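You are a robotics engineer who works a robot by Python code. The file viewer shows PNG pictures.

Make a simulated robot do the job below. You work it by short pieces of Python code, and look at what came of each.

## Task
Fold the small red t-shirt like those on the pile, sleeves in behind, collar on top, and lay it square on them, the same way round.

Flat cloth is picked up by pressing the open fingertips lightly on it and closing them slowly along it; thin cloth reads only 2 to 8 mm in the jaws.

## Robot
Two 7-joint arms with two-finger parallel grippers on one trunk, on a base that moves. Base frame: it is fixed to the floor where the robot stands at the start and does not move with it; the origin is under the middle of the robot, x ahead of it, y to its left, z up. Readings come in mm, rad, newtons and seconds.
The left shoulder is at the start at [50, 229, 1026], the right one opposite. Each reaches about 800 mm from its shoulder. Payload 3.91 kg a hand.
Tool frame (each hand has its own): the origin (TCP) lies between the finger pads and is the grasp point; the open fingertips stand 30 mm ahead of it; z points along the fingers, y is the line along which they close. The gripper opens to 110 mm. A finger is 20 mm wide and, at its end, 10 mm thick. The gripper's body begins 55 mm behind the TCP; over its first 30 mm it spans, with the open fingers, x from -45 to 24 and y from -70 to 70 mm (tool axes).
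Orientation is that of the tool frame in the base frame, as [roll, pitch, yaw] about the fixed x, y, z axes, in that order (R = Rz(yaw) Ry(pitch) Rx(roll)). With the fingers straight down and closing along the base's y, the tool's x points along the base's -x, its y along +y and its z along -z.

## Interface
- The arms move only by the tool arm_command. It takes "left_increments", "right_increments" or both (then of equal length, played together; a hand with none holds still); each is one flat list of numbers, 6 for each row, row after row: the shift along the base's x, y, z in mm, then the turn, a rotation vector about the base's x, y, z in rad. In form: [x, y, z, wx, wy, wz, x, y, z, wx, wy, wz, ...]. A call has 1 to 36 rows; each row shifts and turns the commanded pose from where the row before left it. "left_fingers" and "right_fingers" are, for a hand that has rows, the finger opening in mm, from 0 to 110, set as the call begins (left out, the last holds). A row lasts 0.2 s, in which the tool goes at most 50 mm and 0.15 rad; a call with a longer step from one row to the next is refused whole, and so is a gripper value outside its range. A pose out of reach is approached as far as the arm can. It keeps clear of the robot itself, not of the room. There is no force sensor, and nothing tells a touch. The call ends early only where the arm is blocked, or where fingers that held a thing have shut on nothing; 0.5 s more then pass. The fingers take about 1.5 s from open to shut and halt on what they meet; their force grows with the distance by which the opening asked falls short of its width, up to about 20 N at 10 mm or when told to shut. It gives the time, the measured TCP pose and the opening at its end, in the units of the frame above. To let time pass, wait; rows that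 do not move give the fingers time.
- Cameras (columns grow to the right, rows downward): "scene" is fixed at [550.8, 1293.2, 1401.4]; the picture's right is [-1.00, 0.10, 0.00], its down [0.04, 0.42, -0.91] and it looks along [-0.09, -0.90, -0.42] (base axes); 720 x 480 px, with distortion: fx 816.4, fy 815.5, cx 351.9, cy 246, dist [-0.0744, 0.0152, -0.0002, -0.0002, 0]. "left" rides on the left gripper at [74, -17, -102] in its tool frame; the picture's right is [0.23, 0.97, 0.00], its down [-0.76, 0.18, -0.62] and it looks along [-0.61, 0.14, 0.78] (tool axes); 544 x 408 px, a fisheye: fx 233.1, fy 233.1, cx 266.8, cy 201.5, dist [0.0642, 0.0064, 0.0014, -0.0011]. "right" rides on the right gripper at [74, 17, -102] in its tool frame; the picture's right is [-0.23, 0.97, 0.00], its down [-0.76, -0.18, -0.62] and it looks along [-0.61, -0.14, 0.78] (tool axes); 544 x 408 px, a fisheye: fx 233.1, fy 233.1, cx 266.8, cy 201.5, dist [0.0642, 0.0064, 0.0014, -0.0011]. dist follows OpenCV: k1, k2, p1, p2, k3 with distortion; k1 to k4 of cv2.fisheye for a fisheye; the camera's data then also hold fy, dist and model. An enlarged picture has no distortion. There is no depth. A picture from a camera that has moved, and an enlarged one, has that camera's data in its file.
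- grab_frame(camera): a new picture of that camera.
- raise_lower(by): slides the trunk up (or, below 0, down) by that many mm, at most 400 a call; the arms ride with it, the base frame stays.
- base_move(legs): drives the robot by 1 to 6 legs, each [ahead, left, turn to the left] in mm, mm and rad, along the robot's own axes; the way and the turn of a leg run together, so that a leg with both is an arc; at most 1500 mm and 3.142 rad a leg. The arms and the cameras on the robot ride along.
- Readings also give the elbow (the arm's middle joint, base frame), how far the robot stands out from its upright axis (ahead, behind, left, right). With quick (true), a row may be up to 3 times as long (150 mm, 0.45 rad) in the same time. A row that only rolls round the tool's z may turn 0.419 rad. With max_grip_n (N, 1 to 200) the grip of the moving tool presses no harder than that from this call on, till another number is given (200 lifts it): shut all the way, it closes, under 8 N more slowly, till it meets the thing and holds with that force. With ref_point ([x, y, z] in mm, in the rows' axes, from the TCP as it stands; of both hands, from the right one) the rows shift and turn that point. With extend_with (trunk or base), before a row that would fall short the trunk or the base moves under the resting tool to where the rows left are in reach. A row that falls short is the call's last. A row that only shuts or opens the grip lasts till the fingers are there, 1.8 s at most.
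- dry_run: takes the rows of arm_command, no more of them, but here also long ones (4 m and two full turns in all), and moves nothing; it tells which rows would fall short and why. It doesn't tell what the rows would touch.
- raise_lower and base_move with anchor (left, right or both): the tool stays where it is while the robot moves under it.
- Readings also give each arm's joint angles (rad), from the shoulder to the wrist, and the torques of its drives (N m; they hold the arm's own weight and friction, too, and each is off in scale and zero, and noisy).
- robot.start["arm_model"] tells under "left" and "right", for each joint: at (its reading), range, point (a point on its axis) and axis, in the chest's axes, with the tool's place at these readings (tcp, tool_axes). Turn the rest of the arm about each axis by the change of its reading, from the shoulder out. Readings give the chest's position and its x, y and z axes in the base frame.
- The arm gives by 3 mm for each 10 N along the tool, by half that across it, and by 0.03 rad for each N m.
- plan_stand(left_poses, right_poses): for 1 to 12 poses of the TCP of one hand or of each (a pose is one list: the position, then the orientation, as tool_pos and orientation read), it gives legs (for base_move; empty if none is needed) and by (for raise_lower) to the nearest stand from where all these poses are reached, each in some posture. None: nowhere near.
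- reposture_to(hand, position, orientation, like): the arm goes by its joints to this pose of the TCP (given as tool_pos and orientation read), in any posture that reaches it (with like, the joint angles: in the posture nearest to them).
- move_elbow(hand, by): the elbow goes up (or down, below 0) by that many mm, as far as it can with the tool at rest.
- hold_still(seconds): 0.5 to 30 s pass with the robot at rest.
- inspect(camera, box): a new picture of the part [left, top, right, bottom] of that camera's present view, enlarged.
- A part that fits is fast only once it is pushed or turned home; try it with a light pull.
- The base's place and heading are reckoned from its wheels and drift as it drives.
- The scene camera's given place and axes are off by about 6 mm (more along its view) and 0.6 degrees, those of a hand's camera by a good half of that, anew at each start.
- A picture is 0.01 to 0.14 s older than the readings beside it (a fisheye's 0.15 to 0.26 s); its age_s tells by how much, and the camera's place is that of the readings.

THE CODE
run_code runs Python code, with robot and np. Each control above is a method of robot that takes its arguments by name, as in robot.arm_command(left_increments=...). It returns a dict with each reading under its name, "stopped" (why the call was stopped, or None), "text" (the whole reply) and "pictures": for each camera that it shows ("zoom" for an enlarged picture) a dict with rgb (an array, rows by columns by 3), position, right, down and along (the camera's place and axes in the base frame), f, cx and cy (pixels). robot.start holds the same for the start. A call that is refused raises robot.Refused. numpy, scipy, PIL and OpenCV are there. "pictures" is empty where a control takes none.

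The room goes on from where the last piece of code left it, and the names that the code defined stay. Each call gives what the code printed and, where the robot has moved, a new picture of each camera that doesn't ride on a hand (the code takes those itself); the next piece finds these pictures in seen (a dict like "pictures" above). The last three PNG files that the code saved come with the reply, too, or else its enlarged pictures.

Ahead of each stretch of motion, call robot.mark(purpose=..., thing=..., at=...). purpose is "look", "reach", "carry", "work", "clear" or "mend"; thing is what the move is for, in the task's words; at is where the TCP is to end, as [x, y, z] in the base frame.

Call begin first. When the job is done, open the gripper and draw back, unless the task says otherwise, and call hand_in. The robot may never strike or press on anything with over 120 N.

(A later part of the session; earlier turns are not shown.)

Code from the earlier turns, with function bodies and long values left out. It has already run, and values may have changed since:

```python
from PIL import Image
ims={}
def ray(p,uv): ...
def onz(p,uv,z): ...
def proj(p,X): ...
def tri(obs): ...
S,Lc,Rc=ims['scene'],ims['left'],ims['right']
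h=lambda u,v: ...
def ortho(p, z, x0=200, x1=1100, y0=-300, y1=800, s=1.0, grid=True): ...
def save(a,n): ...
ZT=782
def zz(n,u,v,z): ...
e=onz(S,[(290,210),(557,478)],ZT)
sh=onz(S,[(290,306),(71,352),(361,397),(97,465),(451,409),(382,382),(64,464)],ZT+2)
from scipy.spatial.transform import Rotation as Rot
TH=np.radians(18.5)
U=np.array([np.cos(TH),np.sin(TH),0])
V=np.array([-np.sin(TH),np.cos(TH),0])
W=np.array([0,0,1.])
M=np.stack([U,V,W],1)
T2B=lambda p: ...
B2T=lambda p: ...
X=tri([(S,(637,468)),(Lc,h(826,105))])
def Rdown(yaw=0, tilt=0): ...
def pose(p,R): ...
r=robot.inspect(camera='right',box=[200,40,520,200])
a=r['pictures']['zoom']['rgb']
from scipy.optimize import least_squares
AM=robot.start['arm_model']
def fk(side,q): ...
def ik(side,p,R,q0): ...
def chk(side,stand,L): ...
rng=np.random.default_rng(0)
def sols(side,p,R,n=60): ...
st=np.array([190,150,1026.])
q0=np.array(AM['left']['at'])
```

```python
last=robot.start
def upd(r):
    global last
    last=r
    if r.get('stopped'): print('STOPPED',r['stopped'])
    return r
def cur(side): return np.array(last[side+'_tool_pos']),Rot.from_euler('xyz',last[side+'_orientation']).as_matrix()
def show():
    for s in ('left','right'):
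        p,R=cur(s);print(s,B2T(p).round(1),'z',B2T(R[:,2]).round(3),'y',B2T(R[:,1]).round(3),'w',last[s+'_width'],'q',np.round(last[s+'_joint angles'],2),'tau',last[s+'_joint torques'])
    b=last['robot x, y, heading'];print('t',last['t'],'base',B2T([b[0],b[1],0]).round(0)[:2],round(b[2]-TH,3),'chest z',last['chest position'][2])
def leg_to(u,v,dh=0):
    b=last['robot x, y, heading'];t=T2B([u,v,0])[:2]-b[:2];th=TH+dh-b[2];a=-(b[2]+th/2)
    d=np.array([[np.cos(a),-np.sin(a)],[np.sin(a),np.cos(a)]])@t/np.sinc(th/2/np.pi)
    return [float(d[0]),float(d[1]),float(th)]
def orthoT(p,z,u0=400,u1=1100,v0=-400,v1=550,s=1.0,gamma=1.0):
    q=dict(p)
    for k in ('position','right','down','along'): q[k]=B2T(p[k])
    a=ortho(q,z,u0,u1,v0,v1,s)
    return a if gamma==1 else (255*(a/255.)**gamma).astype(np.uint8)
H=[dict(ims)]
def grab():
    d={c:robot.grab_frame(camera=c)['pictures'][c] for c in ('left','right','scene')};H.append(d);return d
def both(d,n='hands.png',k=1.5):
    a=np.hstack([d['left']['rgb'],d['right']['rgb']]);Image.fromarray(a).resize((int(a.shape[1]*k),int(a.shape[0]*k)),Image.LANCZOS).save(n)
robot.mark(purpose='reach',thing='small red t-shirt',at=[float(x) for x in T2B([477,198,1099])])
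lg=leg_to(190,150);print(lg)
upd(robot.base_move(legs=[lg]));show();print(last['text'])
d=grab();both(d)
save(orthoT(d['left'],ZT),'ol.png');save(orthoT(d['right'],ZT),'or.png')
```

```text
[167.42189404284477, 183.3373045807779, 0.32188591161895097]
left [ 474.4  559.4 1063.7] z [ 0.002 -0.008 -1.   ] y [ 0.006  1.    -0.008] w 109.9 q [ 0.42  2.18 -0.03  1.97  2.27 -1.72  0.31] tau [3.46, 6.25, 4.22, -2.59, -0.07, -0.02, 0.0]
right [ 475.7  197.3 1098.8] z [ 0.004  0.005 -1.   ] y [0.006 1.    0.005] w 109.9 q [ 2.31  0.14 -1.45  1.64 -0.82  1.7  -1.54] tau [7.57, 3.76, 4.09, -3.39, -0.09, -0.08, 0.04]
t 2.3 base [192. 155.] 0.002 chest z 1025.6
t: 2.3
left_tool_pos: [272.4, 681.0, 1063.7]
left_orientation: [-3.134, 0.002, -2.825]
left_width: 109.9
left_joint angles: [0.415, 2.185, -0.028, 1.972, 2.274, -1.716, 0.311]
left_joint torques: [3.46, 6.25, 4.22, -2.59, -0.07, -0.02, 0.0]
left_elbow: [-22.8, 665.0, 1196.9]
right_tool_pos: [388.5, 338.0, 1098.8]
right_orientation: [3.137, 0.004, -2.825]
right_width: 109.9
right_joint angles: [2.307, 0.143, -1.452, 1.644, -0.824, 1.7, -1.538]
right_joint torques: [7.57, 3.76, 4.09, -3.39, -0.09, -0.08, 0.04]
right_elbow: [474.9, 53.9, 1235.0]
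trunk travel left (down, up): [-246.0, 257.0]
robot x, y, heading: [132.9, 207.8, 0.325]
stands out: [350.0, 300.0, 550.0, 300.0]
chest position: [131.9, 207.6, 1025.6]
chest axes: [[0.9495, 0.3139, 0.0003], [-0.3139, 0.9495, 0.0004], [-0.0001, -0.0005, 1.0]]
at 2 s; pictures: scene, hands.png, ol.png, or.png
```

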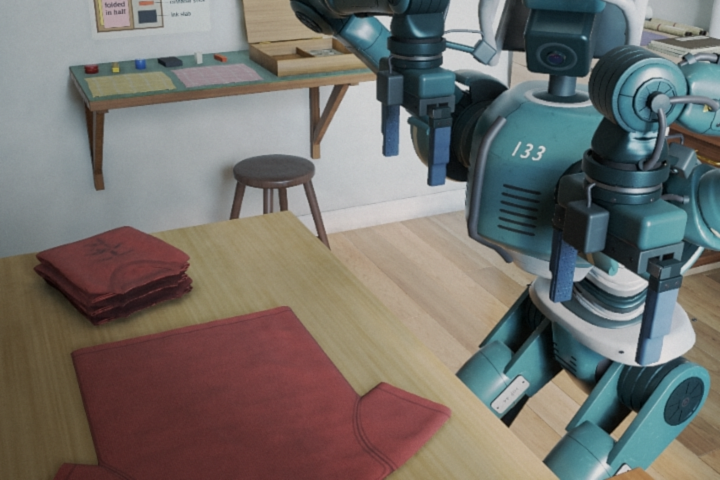

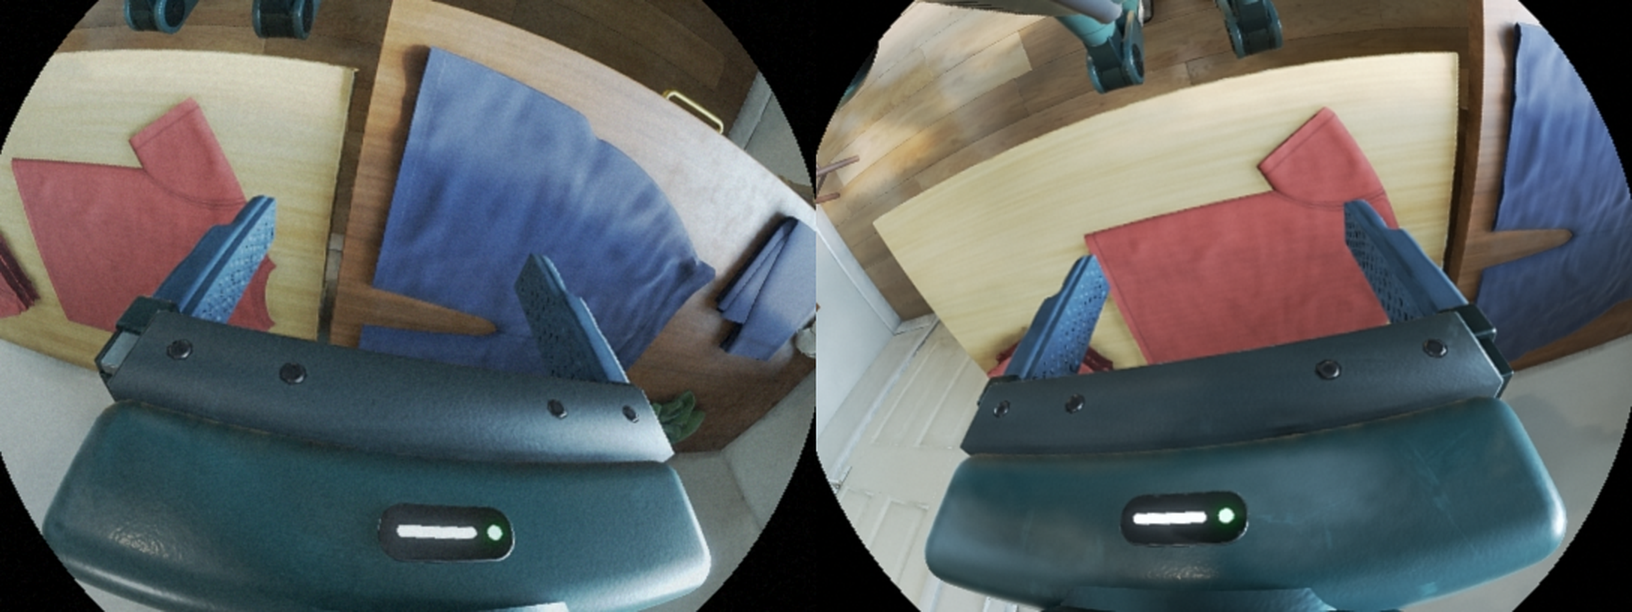

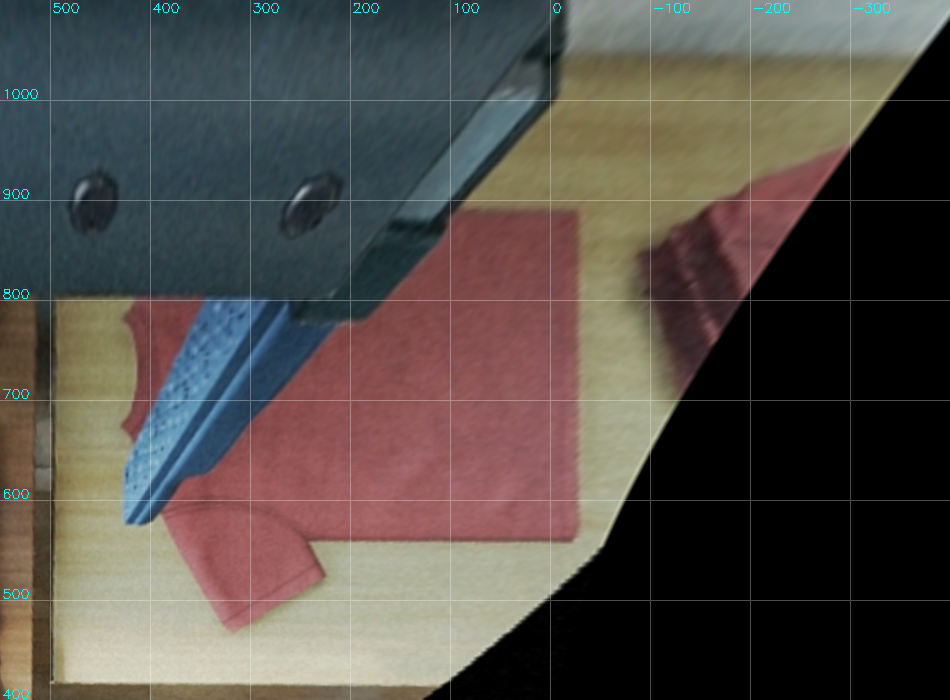

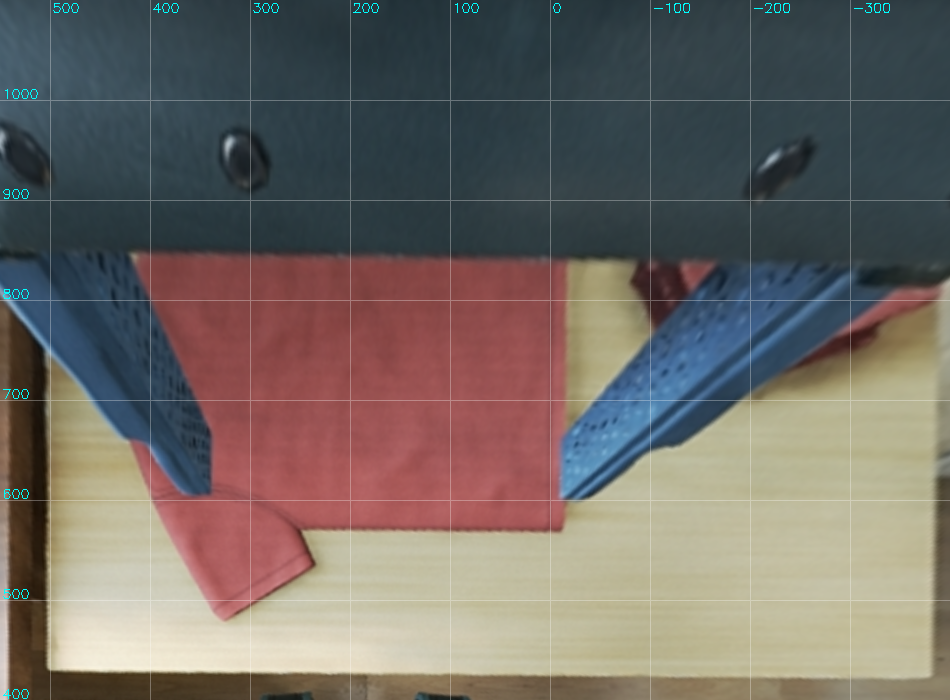

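```python
from scipy.spatial.transform import Slerp
from scipy.interpolate import PchipInterpolator
CMD={}
def start_pose(side):
    return cur(side)
def mkpath(side,way,n,ease=True,p0=None):
    # way: list of (pos in table frame, R); returns rows
    p,R=start_pose(side) if p0 is None else p0
    P=np.array([p]+[T2B(w[0]) for w in way]);Rs=Rot.from_matrix([R]+[w[1] for w in way])
    dl=np.maximum(np.linalg.norm(np.diff(P,axis=0),axis=1),200*(Rs[1:]*Rs[:-1].inv()).magnitude())+1e-6
    s=np.r_[0,np.cumsum(dl)];s/=s[-1]
    t=np.linspace(0,1,n+1)
    if ease: t=0.45*t+0.55*(t*t*(3-2*t))
    t=np.clip(t,0,1)
    Q=PchipInterpolator(s,P)(t) if len(P)>2 else P[0]+t[:,None]*(P[1]-P[0])
    RR=Slerp(s,Rs)(t)
    return np.hstack([np.diff(Q,axis=0),(RR[1:]*RR[:-1].inv()).as_rotvec()])
def go(L=None,R=None,n=8,lf=None,rf=None,dry=False,ease=True,**kw):
    a={}
    if L is not None: a['left_increments']=[float(x) for x in mkpath('left',L,n,ease).ravel()]
    if R is not None: a['right_increments']=[float(x) for x in mkpath('right',R,n,ease).ravel()]
    if dry:
        r=robot.dry_run(**a);print(r['text']);return r
    if lf is not None:a['left_fingers']=lf
    if rf is not None:a['right_fingers']=rf
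    return upd(robot.arm_command(**a,**kw))
def mark(purpose,p,thing='small red t-shirt'): robot.mark(purpose=purpose,thing=thing,at=[float(x) for x in T2B(p)])
mark('reach',[578,15,870],'near hem corner of the small red t-shirt')
go(R=[([578,15,870],Rdown())],n=9,rf=40)
mark('reach',[505,305,875],'near sleeve of the small red t-shirt')
ps=pose([505,305,875],Rdown())
upd(robot.reposture_to(hand='left',position=ps[:3],orientation=ps[3:],like=[1.9,0.9,-1.66,2.35,1.84,-1.5,1.44]))
show()
d=grab();both(d)
save(orthoT(d['left'],ZT,420,720,150,450,3),'ol.png');save(orthoT(d['right'],ZT,420,720,-130,170,3),'or.png')
```

```text
left [505.8 305.2 874.5] z [ 0.002  0.003 -1.   ] y [-0.002  1.     0.003] w 109.9 q [ 1.8   0.84 -1.66  2.33  1.74 -1.52  1.48] tau [11.1, -0.67, 4.55, -0.9, 0.0, -0.11, 0.0]
right [578.7  15.5 869.7] z [ 0.002  0.001 -1.   ] y [0.002 1.    0.001] w 39.9 q [ 1.88  0.72 -1.82  2.05 -1.38  1.43 -1.86] tau [8.84, 0.11, 5.08, -0.8, -0.05, 0.04, 0.02]
t 7.8 base [192. 155.] 0.002 chest z 1025.9
at 8 s; pictures: scene, hands.png, ol.png, or.png
```

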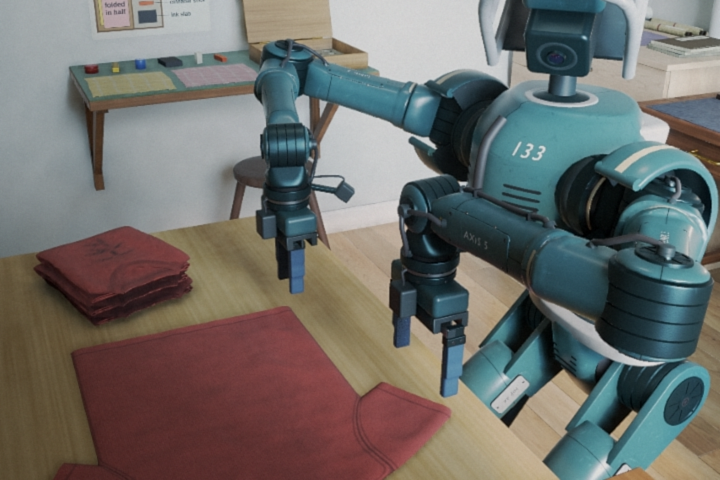

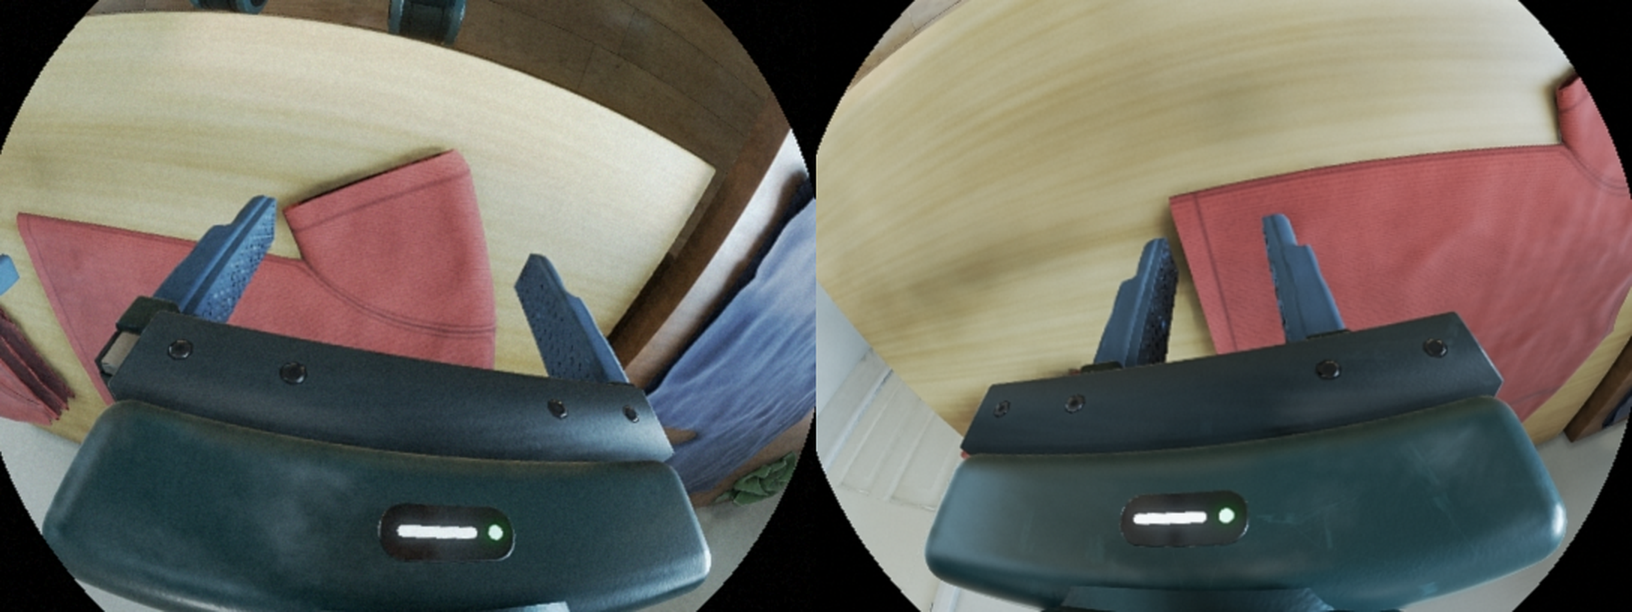

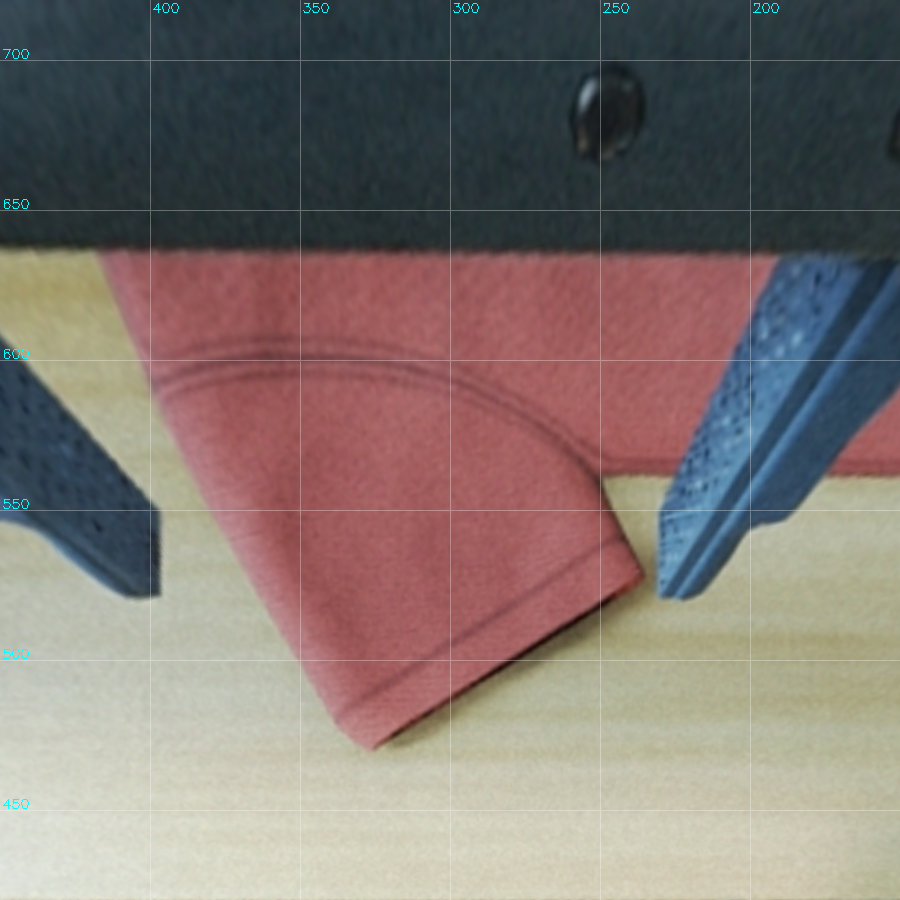

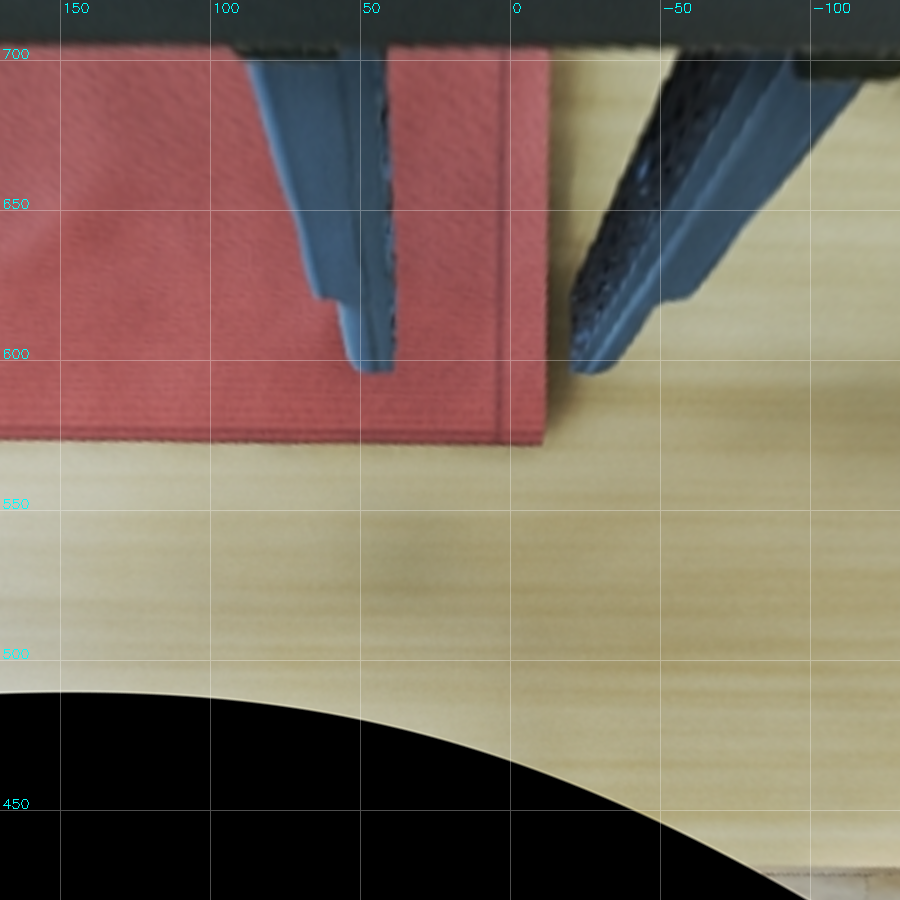

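```python
k15=lambda u,v:((u%816+.5)/1.5-.5,(v+.5)/1.5-.5)
OB=[]
def add(i,c,f,**kw):
    for n,uv in kw.items(): OB.append((i,c,n,np.array(f(*uv),float)))
idn=lambda u,v:(u,v)
add(0,'scene',idn,hem=(290.3,306),hemf=(71,352),arm=(361,397),low=(382.5,382),tip=(451,408),tcR=(290,210))
add(0,'left',h,tip=(580,259),low=(486,325),arm=(508,355),tcL=(779,196),c1=(684,427))
add(0,'right',h,tip=(944,184),low=(885,261),arm=(897,284),hem=(697,380),c1=(1014,299),c2=(1006,361))
add(1,'left',k15,hem=(12,158),arm=(143,168),low=(130,139),tip=(191,97),hemf=(68,320),c1=(276,265),c2=(273,327))
add(1,'right',k15,hem=(1085,235),arm=(1274,190),low=(1258,166),tip=(1326,107),tcR=(873,224),tcL=(1456,52))
add(2,'left',k15,hem=(18,213),arm=(302,259),low=(283,209),tip=(453,150),tcL=(715,168))
add(2,'right',k15,hem=(1169,197),arm=(1562,145),low=(1556,90))
names=sorted({o[2] for o in OB})
def corr(p,e):
    A=np.stack([p['right'],p['down'],p['along']],1);q=dict(p)
    q['position']=p['position']+A@e[:3];A2=A@Rot.from_rotvec(e[3:6]).as_matrix()
    q['right'],q['down'],q['along']=A2.T;return q
def shiftcam(p,o):
    q=dict(p);Rz=Rot.from_rotvec([0,0,o[2]]).as_matrix();q['position']=Rz@p['position']+[o[0],o[1],0]
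    for k in('right','down','along'):q[k]=Rz@p[k]
    return q
X0={n:np.mean([onz(H[i][c],uv,782)[0] for i,c,m,uv in OB if m==n],0) for n in names}
def cam(x,i,c):
    e=x[{'left':0,'right':6,'scene':12}[c]:][:6];p=corr(H[i][c],e)
    if i==0 or c=='scene': p=shiftcam(p,x[18:21])
    return p
def res(x):
    P=dict(zip(names,x[22:].reshape(-1,3)));r=[]
    for i,c,n,uv in OB: r+=list((proj(cam(x,i,c),P[n])[0]-uv)/0.8)
    r+=list(x[0:12]/np.tile([2,2,2,.004,.004,.004],2))+list(x[12:18]/[4,4,8,.007,.007,.007])+list(x[18:21]/[8,8,.01])
    for n in names: r.append((P[n][2]-x[21]-(0 if n[:2]=='tc' else 3))/1.5)
    return np.array(r)
x0=np.r_[np.zeros(21),782,np.concatenate([X0[n] for n in names])]
s=least_squares(res,x0,loss='soft_l1',x_scale='jac');XB=s.x
print(XB[:18].reshape(3,6).round(4),XB[18:22].round(3),np.sqrt(np.diag(np.linalg.inv(s.jac.T@s.jac)))[21])
for n,p in zip(names,XB[22:].reshape(-1,3)):print(n,B2T(p).round(1))
print(np.abs(s.fun[:2*len(OB)]).round(1))
```

```text
[[-2.8418e+00  1.4499e+00  1.7368e+00 -5.8000e-03  1.3500e-02 -3.0000e-03]
 [ 9.9140e-01 -4.9718e+00 -3.6516e+00 -1.7000e-03 -2.8000e-03 -9.2000e-03]
 [-5.1110e-01 -1.1300e+00  2.3329e+00  1.8000e-03 -2.1000e-03 -0.0000e+00]] [-2.19600e+00  1.03900e+00 -8.00000e-03  7.81631e+02] 3.119181264569041
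arm [565.9 251.1 782.4]
c1 [676.8 435.4 785. ]
c2 [790.5 432.8 785.2]
hem [565.7  -8.3 784.1]
hemf [896.4 -13.2 783.9]
low [529.5 236.5 784.7]
tcL [421.9 500.8 782.8]
tcR [ 424.3 -388.1  781.6]
tip [473.3 325.2 785.2]
[0.1 0.9 0.2 0.2 0.2 0.7 1.8 0.6 1.4 0.3 0.1 0.2 0.7 0.4 1.3 0.3 0.4 0.4
 0.3 0.1 0.2 0.3 1.4 0.3 1.2 0.6 0.5 0.6 0.2 0.1 0.7 0.2 0.5 0.7 0.4 0.3
 1.2 0.1 0.8 0.7 0.9 0.1 0.  0.9 0.1 0.4 0.7 0.6 0.6 0.3 0.2 0.7 0.  0.3
 0.8 0.3 0.2 0.2 1.8 0.5 6.1 0.4 0.7 1.4 1.  0.3 0.2 0.1 3.3 0.2 0.4 0.3
 0.2 1.6 1.6 1.6]
at 8 s; pictures: none, as the robot has not moved
```

```python
ZT=781.6
def CC(c,p): 
    p=corr(p,XB[{'left':0,'right':6,'scene':12}[c]:][:6])
    return shiftcam(p,XB[18:21]) if c=='scene' else p
def jac(side,q):
    p,R,_=fk(side,q);J=[]
    for i in range(7):
        dq=np.array(q,float);dq[i]+=1e-4;a,b,_=fk(side,dq);J.append(np.r_[(a-p)/1e-1,Rot.from_matrix(b@R.T).as_rotvec()/1e-4])
    return np.array(J).T
def force(side,ref):
    J=jac(side,last[side+'_joint angles'])[:3];dt=np.array(last[side+'_joint torques'])-ref[side+'_joint torques']
    return (-np.linalg.lstsq(J.T,dt,rcond=None)[0]).round(1)
def zoom(c,box,n=None,gamma=0.8):
    p=robot.inspect(camera=c,box=box)['pictures']['zoom'];a=(255*(p['rgb']/255.)**gamma).astype(np.uint8)
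    if n: save(a,n)
    return a,p
def tips(n='tips.png'):
    a=zoom('left',[170,70,370,250])[0];b=zoom('right',[170,70,370,250])[0];save(np.hstack([a,b]),n)
mark('reach',[504,317,812],'near sleeve and hem corner of the small red t-shirt')
go(L=[([504,317,819],Rdown())],R=[([577,21,819],Rdown())],n=6,lf=38,rf=40);show();ref=last
go(L=[([504,317,812],Rdown())],R=[([577,21,812],Rdown())],n=2);show()
print(force('left',ref),force('right',ref))
tips();zoom('scene',[240,240,480,440],'zs.png');
```

```text
left [503.6 316.9 819.7] z [-0.004 -0.005 -1.   ] y [ 0.005  1.    -0.005] w 38.0 q [ 1.68  0.89 -1.76  2.36  1.55 -1.45  1.46] tau [11.52, -0.03, 4.51, -0.07, 0.01, -0.02, -0.07]
right [576.8  20.3 818.7] z [ 0.002  0.001 -1.   ] y [0.002 1.    0.001] w 39.9 q [ 1.8   0.69 -1.89  2.06 -1.5   1.34 -1.82] tau [9.12, 0.35, 5.07, -0.04, -0.06, -0.01, -0.03]
t 9.5 base [192. 155.] 0.002 chest z 1026.3
left [503.8 316.8 815. ] z [ 0.002 -0.002 -1.   ] y [-0.004  1.    -0.002] w 38.0 q [ 1.68  0.88 -1.79  2.35  1.52 -1.43  1.48] tau [8.64, -0.8, 3.06, -0.03, -0.29, 0.08, 0.08]
right [577.5  21.3 814.9] z [-0.003  0.002 -1.   ] y [-0.007  1.     0.002] w 39.9 q [ 1.78  0.69 -1.9   2.05 -1.51  1.32 -1.83] tau [8.14, -0.91, 3.58, 0.12, -0.08, -0.11, 0.01]
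t 10.2 base [192. 155.] 0.002 chest z 1029.7
[-0.3  2.8  9.7] [-0.2 -1.9  4.6]
at 10 s; pictures: scene, tips.png, zs.png
```

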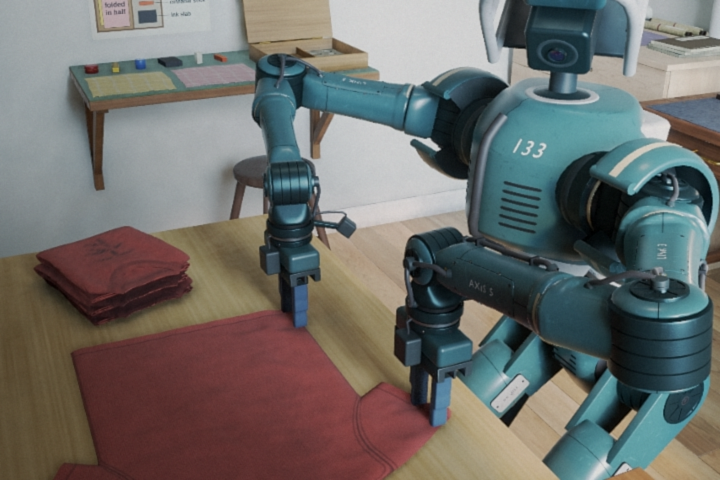

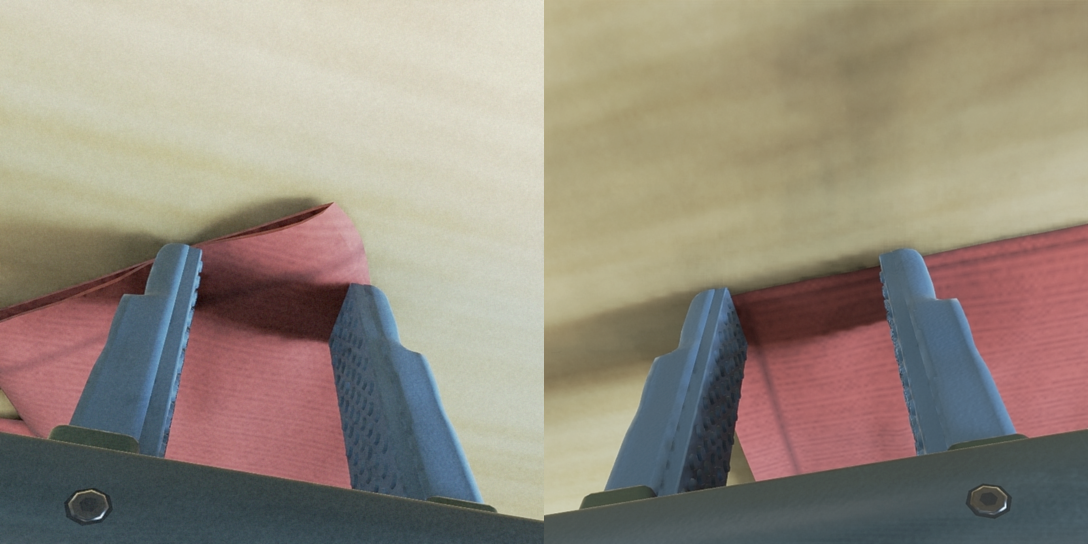

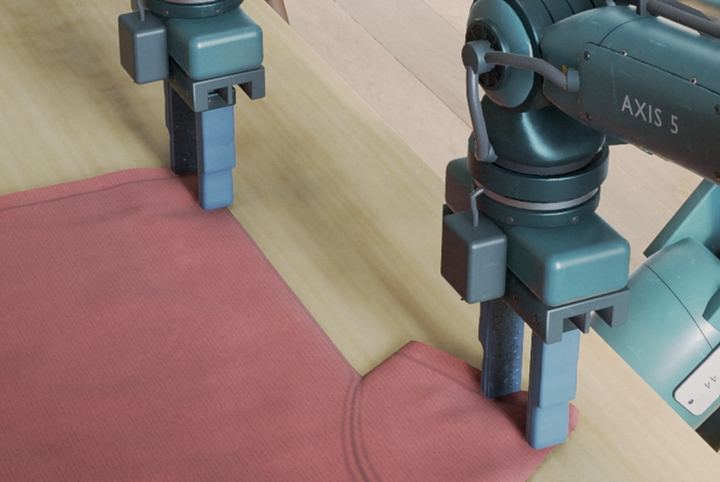

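```python
def rows(lst):
    out=[]
    for r in lst:
        r=list(r)+[0]*(6-len(r));out+=list(T2B(r[:3]))+list(T2B(r[3:]))
    return [float(x) for x in out]
mark('work',[577,31,815],'near sleeve and hem corner of the small red t-shirt')
t0=last['t']
upd(robot.arm_command(left_increments=rows([[0,0,0]]*7),right_increments=rows([[0,2,0]]*5+[[0,0,0]]*2),left_fingers=0,right_fingers=0,max_grip_n=7));show()
tips();zoom('scene',[240,240,480,440],'zs.png');
```

```text
left [504.  316.6 815. ] z [ 0.007 -0.005 -1.   ] y [-0.002  1.    -0.005] w 16.2 q [ 1.68  0.88 -1.78  2.36  1.52 -1.43  1.47] tau [8.3, -0.01, 2.73, 0.11, 0.18, -0.24, -0.08]
right [577.6  31.6 814.9] z [-0.     0.002 -1.   ] y [-0.006  1.     0.002] w 15.8 q [ 1.78  0.65 -1.89  2.04 -1.51  1.32 -1.8 ] tau [6.94, 0.21, 3.42, -0.16, 0.0, -0.12, -0.04]
t 12.2 base [192. 155.] 0.002 chest z 1029.4
at 13 s; pictures: scene, tips.png, zs.png
```

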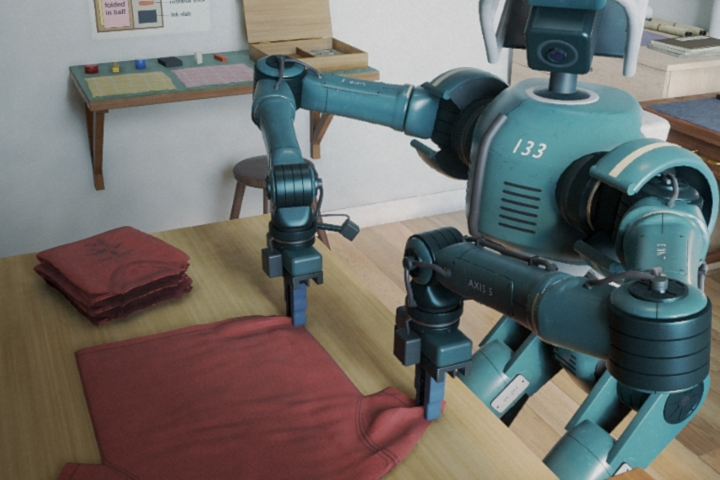

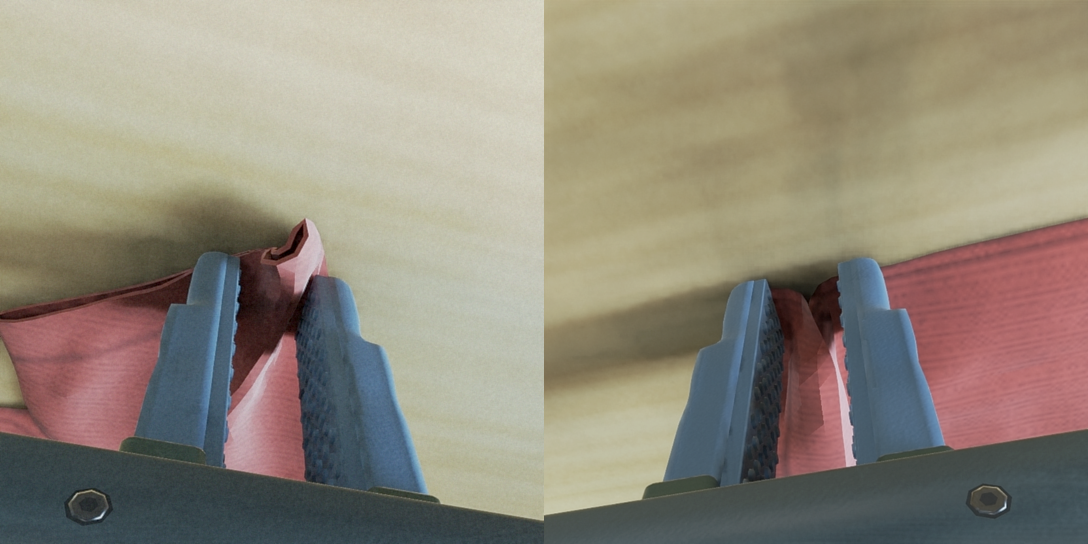

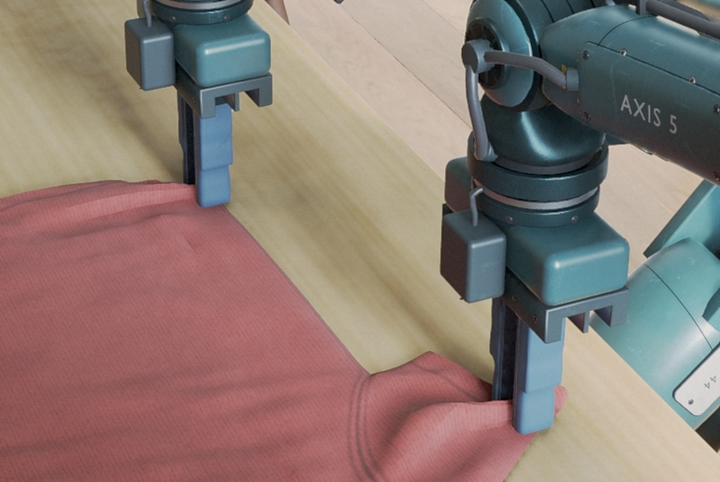

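```python
upd(robot.arm_command(left_increments=rows([[0,0,0]]*2),right_increments=rows([[0,0,0]]*2),left_fingers=0,right_fingers=0,max_grip_n=200));show()
tips();zoom('scene',[40,240,480,480],'zs.png');
```

```text
left [504.2 316.6 815. ] z [ 0.009 -0.    -1.   ] y [ 0.  1. -0.] w 4.0 q [ 1.68  0.88 -1.78  2.36  1.52 -1.43  1.48] tau [9.12, -0.28, 2.5, 0.05, 0.04, -0.54, -0.06]
right [577.6  31.8 815. ] z [ 0.003 -0.002 -1.   ] y [-0.007  1.    -0.002] w 3.6 q [ 1.78  0.65 -1.89  2.04 -1.51  1.33 -1.8 ] tau [7.32, 0.51, 3.24, 0.27, 0.04, 0.03, -0.05]
t 13.8 base [192. 155.] 0.002 chest z 1029.4
at 14 s; pictures: scene, tips.png, zs.png
```

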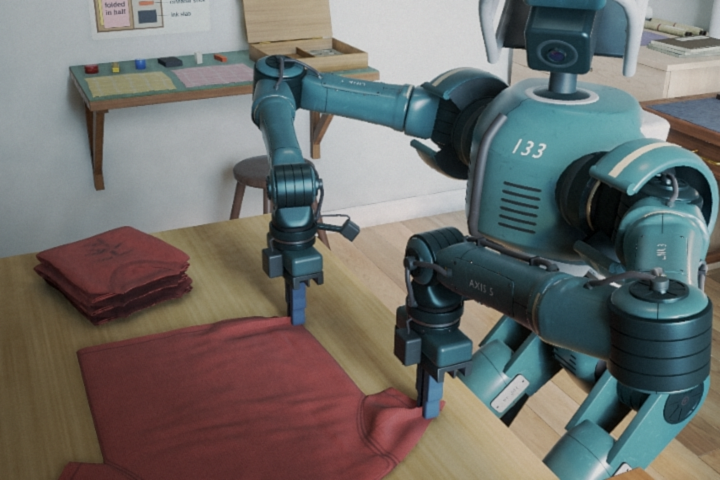

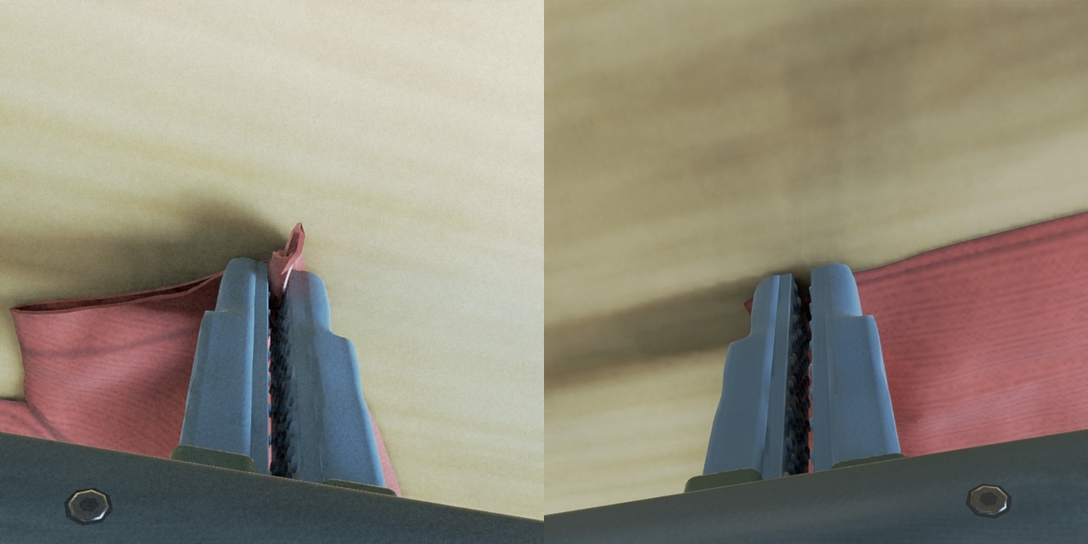

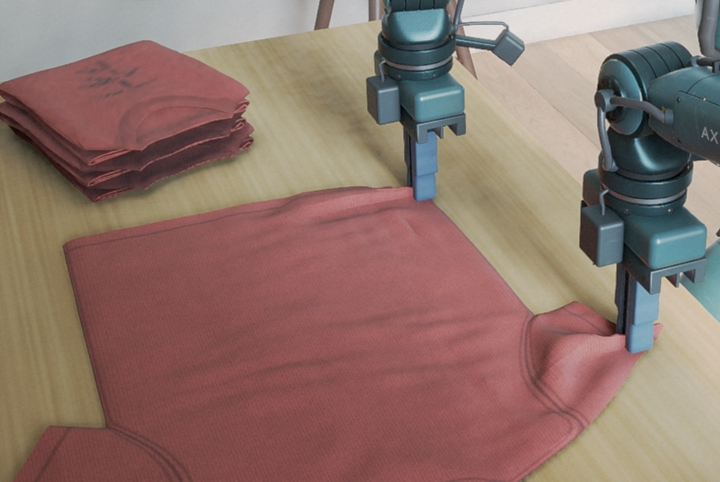

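```python
def Gp(u,v,z,tilt=0,yaw=0,R=None,d=22):
    R=Rdown(yaw,tilt) if R is None else R
    return (np.array([u,v,z],float)-d*B2T(R[:,2]),R)
def sc(uvs,z=None):
    return B2T(onz(CC('scene',S),uvs,ZT+3 if z is None else z)).round(0)
print(sc([(71,352),(78,350),(97,465),(101,463)]))
mark('work',[640,317,940],'near side and sleeve of the small red t-shirt')
go(L=[Gp(512,317,832,-2),Gp(555,317,890,-8),Gp(630,317,916,-15)],R=[Gp(580,32,812,-3),Gp(600,32,839,-14),Gp(636,32,851,-25)],n=10);show()
d=grab();both(d);zoom('scene',[40,200,480,480],'zs.png');
```

```text
[[897. -12. 785.]
 [887. -13. 785.]
 [901. 252. 785.]
 [896. 251. 785.]]
left [635.  317.8 933.6] z [-0.268  0.003 -0.963] y [-0.001  1.     0.003] w 3.6 q [ 1.82  0.63 -1.64  1.58  2.   -1.8   0.99] tau [16.81, -0.68, 5.42, -0.96, 0.08, -0.17, 0.01]
right [644.4  31.8 868.2] z [-0.43   0.002 -0.903] y [0.003 1.    0.   ] w 3.6 q [ 1.74  0.44 -1.8   1.37 -1.04  1.73 -2.23] tau [12.07, 0.36, 5.01, -0.62, 0.09, 0.23, 0.04]
t 16.3 base [192. 155.] 0.002 chest z 1026.6
at 17 s; pictures: scene, hands.png, zs.png
```

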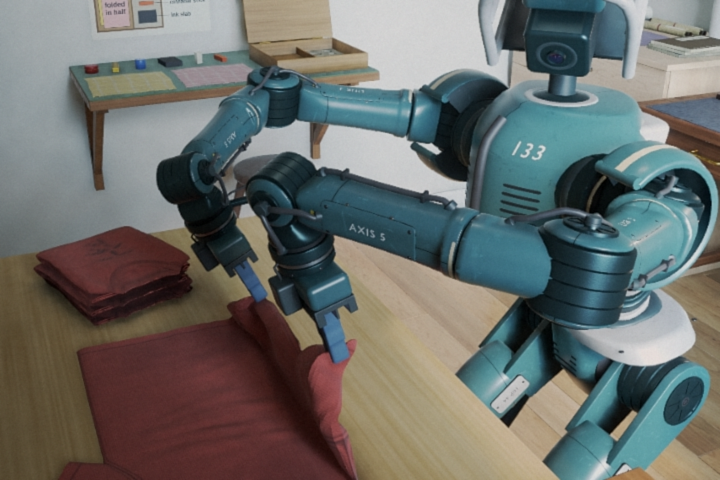

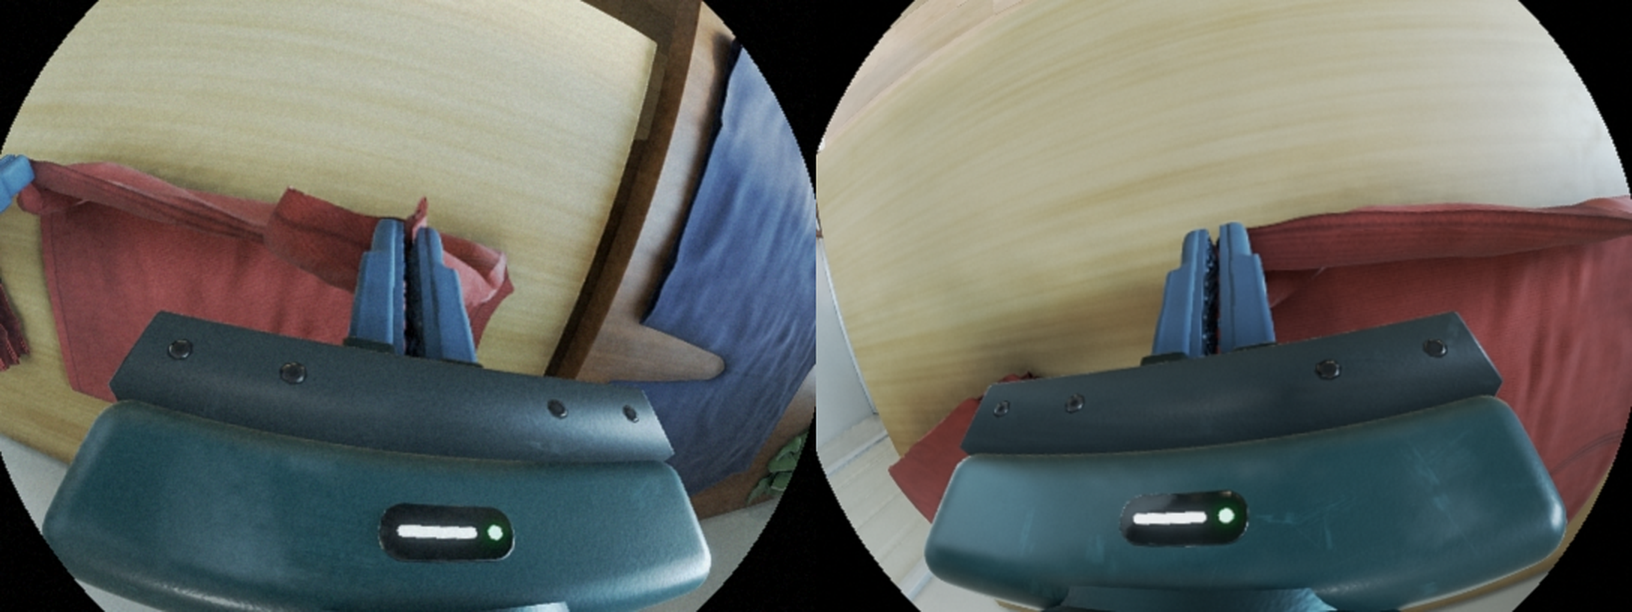

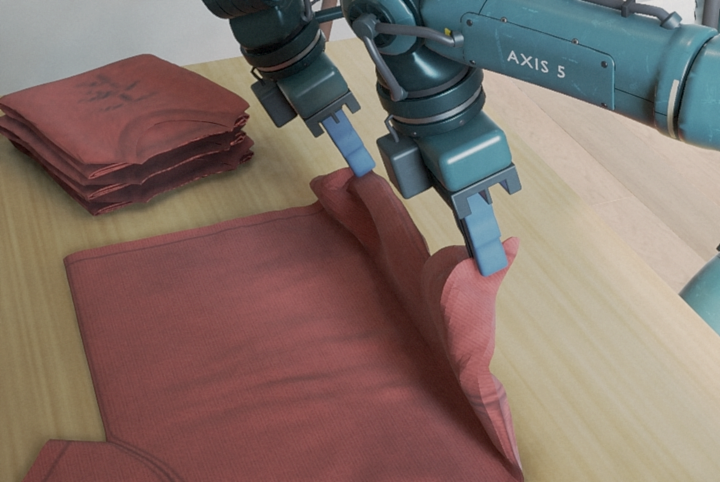

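```python
mark('work',[757,317,845],'near side and sleeve of the small red t-shirt')
Lw=[Gp(700,317,888,-19),Gp(748,317,826,-22)];Rw=[Gp(660,32,839,-32),Gp(677,32,814,-38)]
go(L=Lw,R=Rw,n=7,dry=True)
go(L=Lw,R=Rw,n=7);show()
d=grab();both(d);zoom('scene',[40,200,480,480],'zs.png')
save(np.hstack([orthoT(CC('left',d['left']),ZT+8,550,900,130,480,2),orthoT(CC('right',d['right']),ZT+8,550,900,-70,280,2)]),'o.png')
```

```text
every row is in reach
left [756.2 316.2 846.8] z [-0.372  0.    -0.928] y [-0.003  1.     0.001] w 4.0 q [ 1.6   0.22 -1.69  0.67  1.85 -1.87  0.48] tau [20.96, 0.57, 3.22, -0.42, -0.07, -0.35, 0.03]
right [690.6  31.7 831.3] z [-0.61   0.002 -0.792] y [0.002 1.    0.001] w 3.6 q [ 1.59  0.2  -1.82  0.8  -1.01  1.95 -2.51] tau [13.51, 0.28, 3.44, -0.82, 0.08, 0.45, 0.04]
t 18.4 base [192. 155.] 0.002 chest z 1026.6
at 18 s; pictures: scene, hands.png, zs.png, o.png
```

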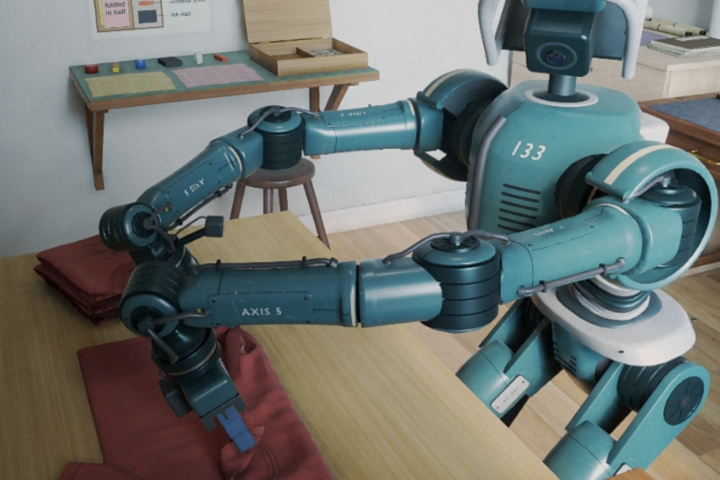

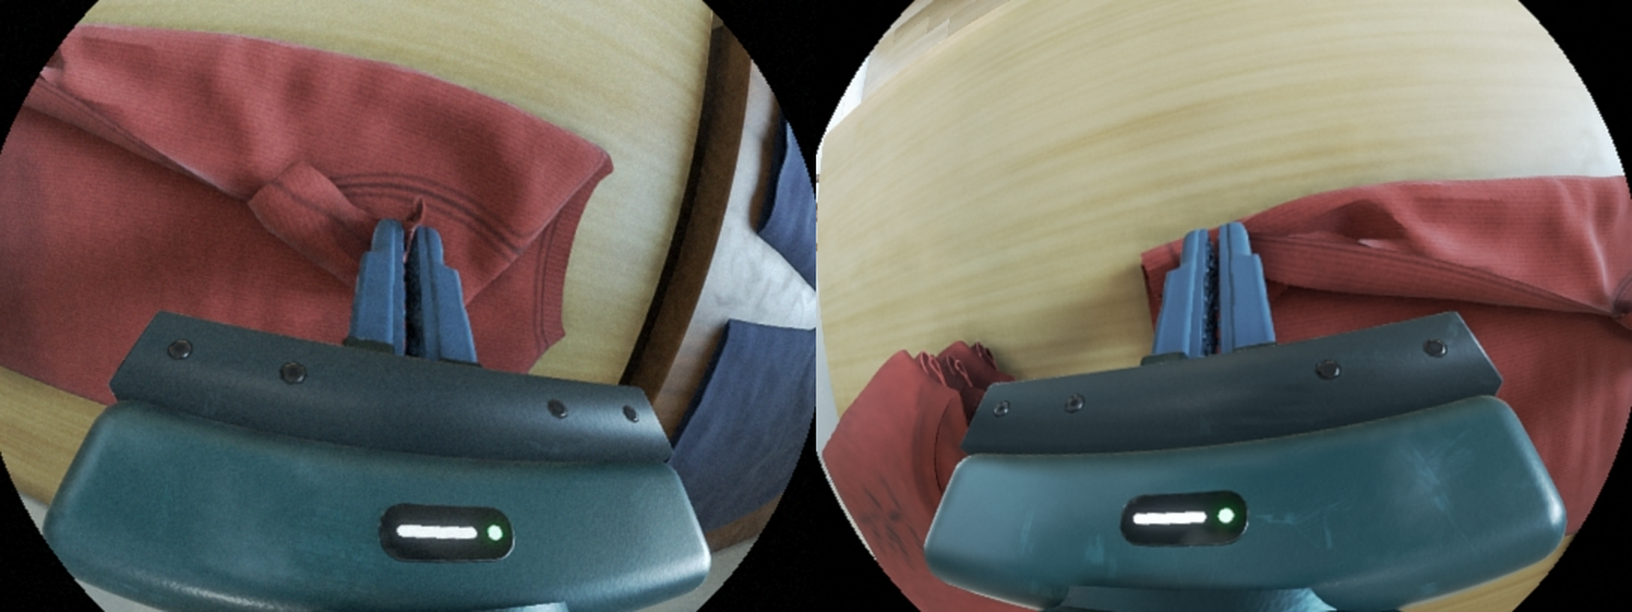

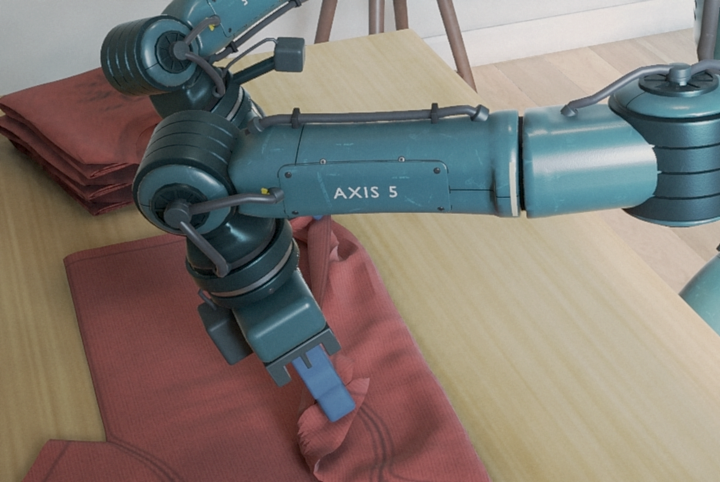

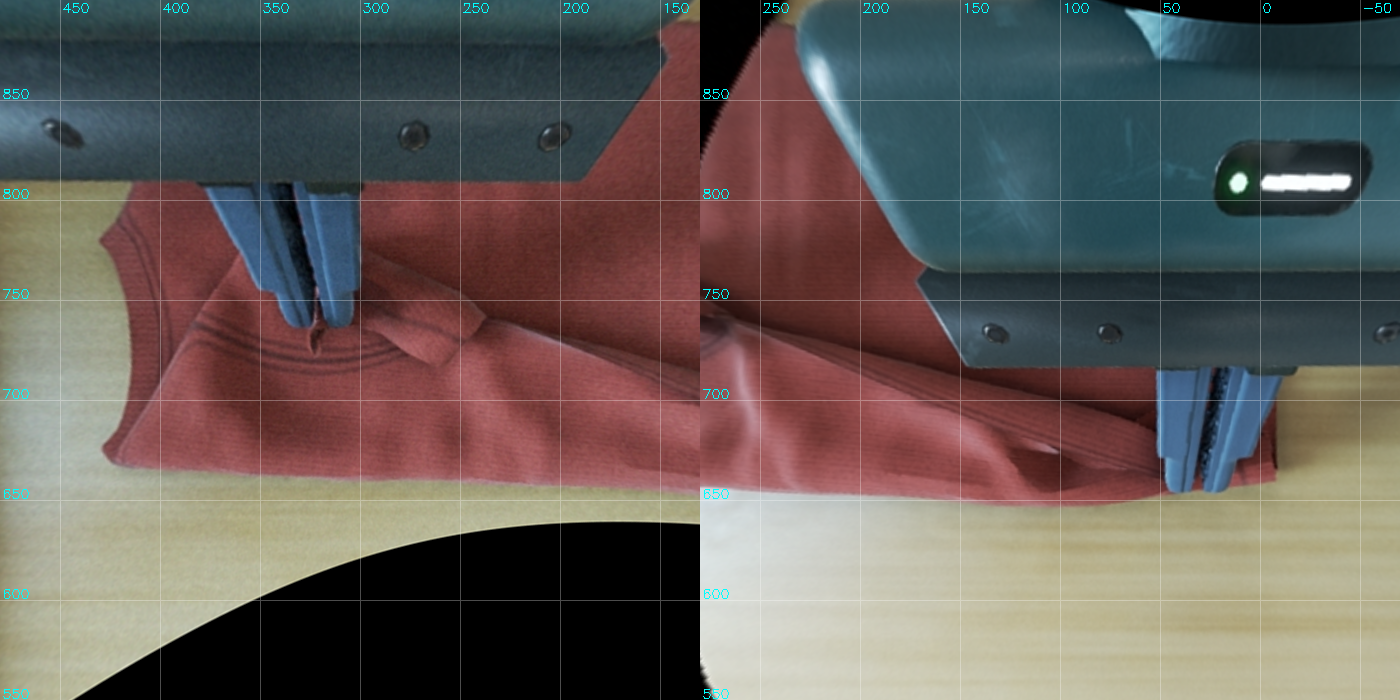

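```python
mark('mend',[582,317,910],'near side and sleeve of the small red t-shirt')
go(L=[Gp(695,317,878,-18),Gp(630,317,896,-13),Gp(578,317,886,-8)],R=[Gp(655,32,829,-35),Gp(625,32,836,-30)],n=8);show()
def look(z=None,u0=550,u1=900,vl=(130,480),vr=(-70,280),box=[40,200,480,480]):
    z=ZT+8 if z is None else z
    d=grab();both(d);zoom('scene',box,'zs.png')
    save(np.hstack([orthoT(CC('left',d['left']),z,u0,u1,*vl,2),orthoT(CC('right',d['right']),z,u0,u1,*vr,2)]),'o.png');return d
look();
```

```text
left [580.5 317.4 908. ] z [-0.139 -0.001 -0.99 ] y [ 0.002  1.    -0.002] w 3.6 q [ 1.82  0.77 -1.64  1.94  1.9  -1.66  1.18] tau [14.05, -0.25, 5.43, -0.66, 0.09, -0.07, -0.02]
right [636.2  32.7 855.3] z [-0.505 -0.003 -0.863] y [-0.001  1.    -0.003] w 3.6 q [ 1.71  0.42 -1.82  1.34 -0.99  1.76 -2.25] tau [12.22, 0.55, 4.84, -0.9, 0.24, 0.4, -0.04]
t 20.5 base [192. 155.] 0.002 chest z 1025.6
at 21 s; pictures: scene, hands.png, zs.png, o.png
```

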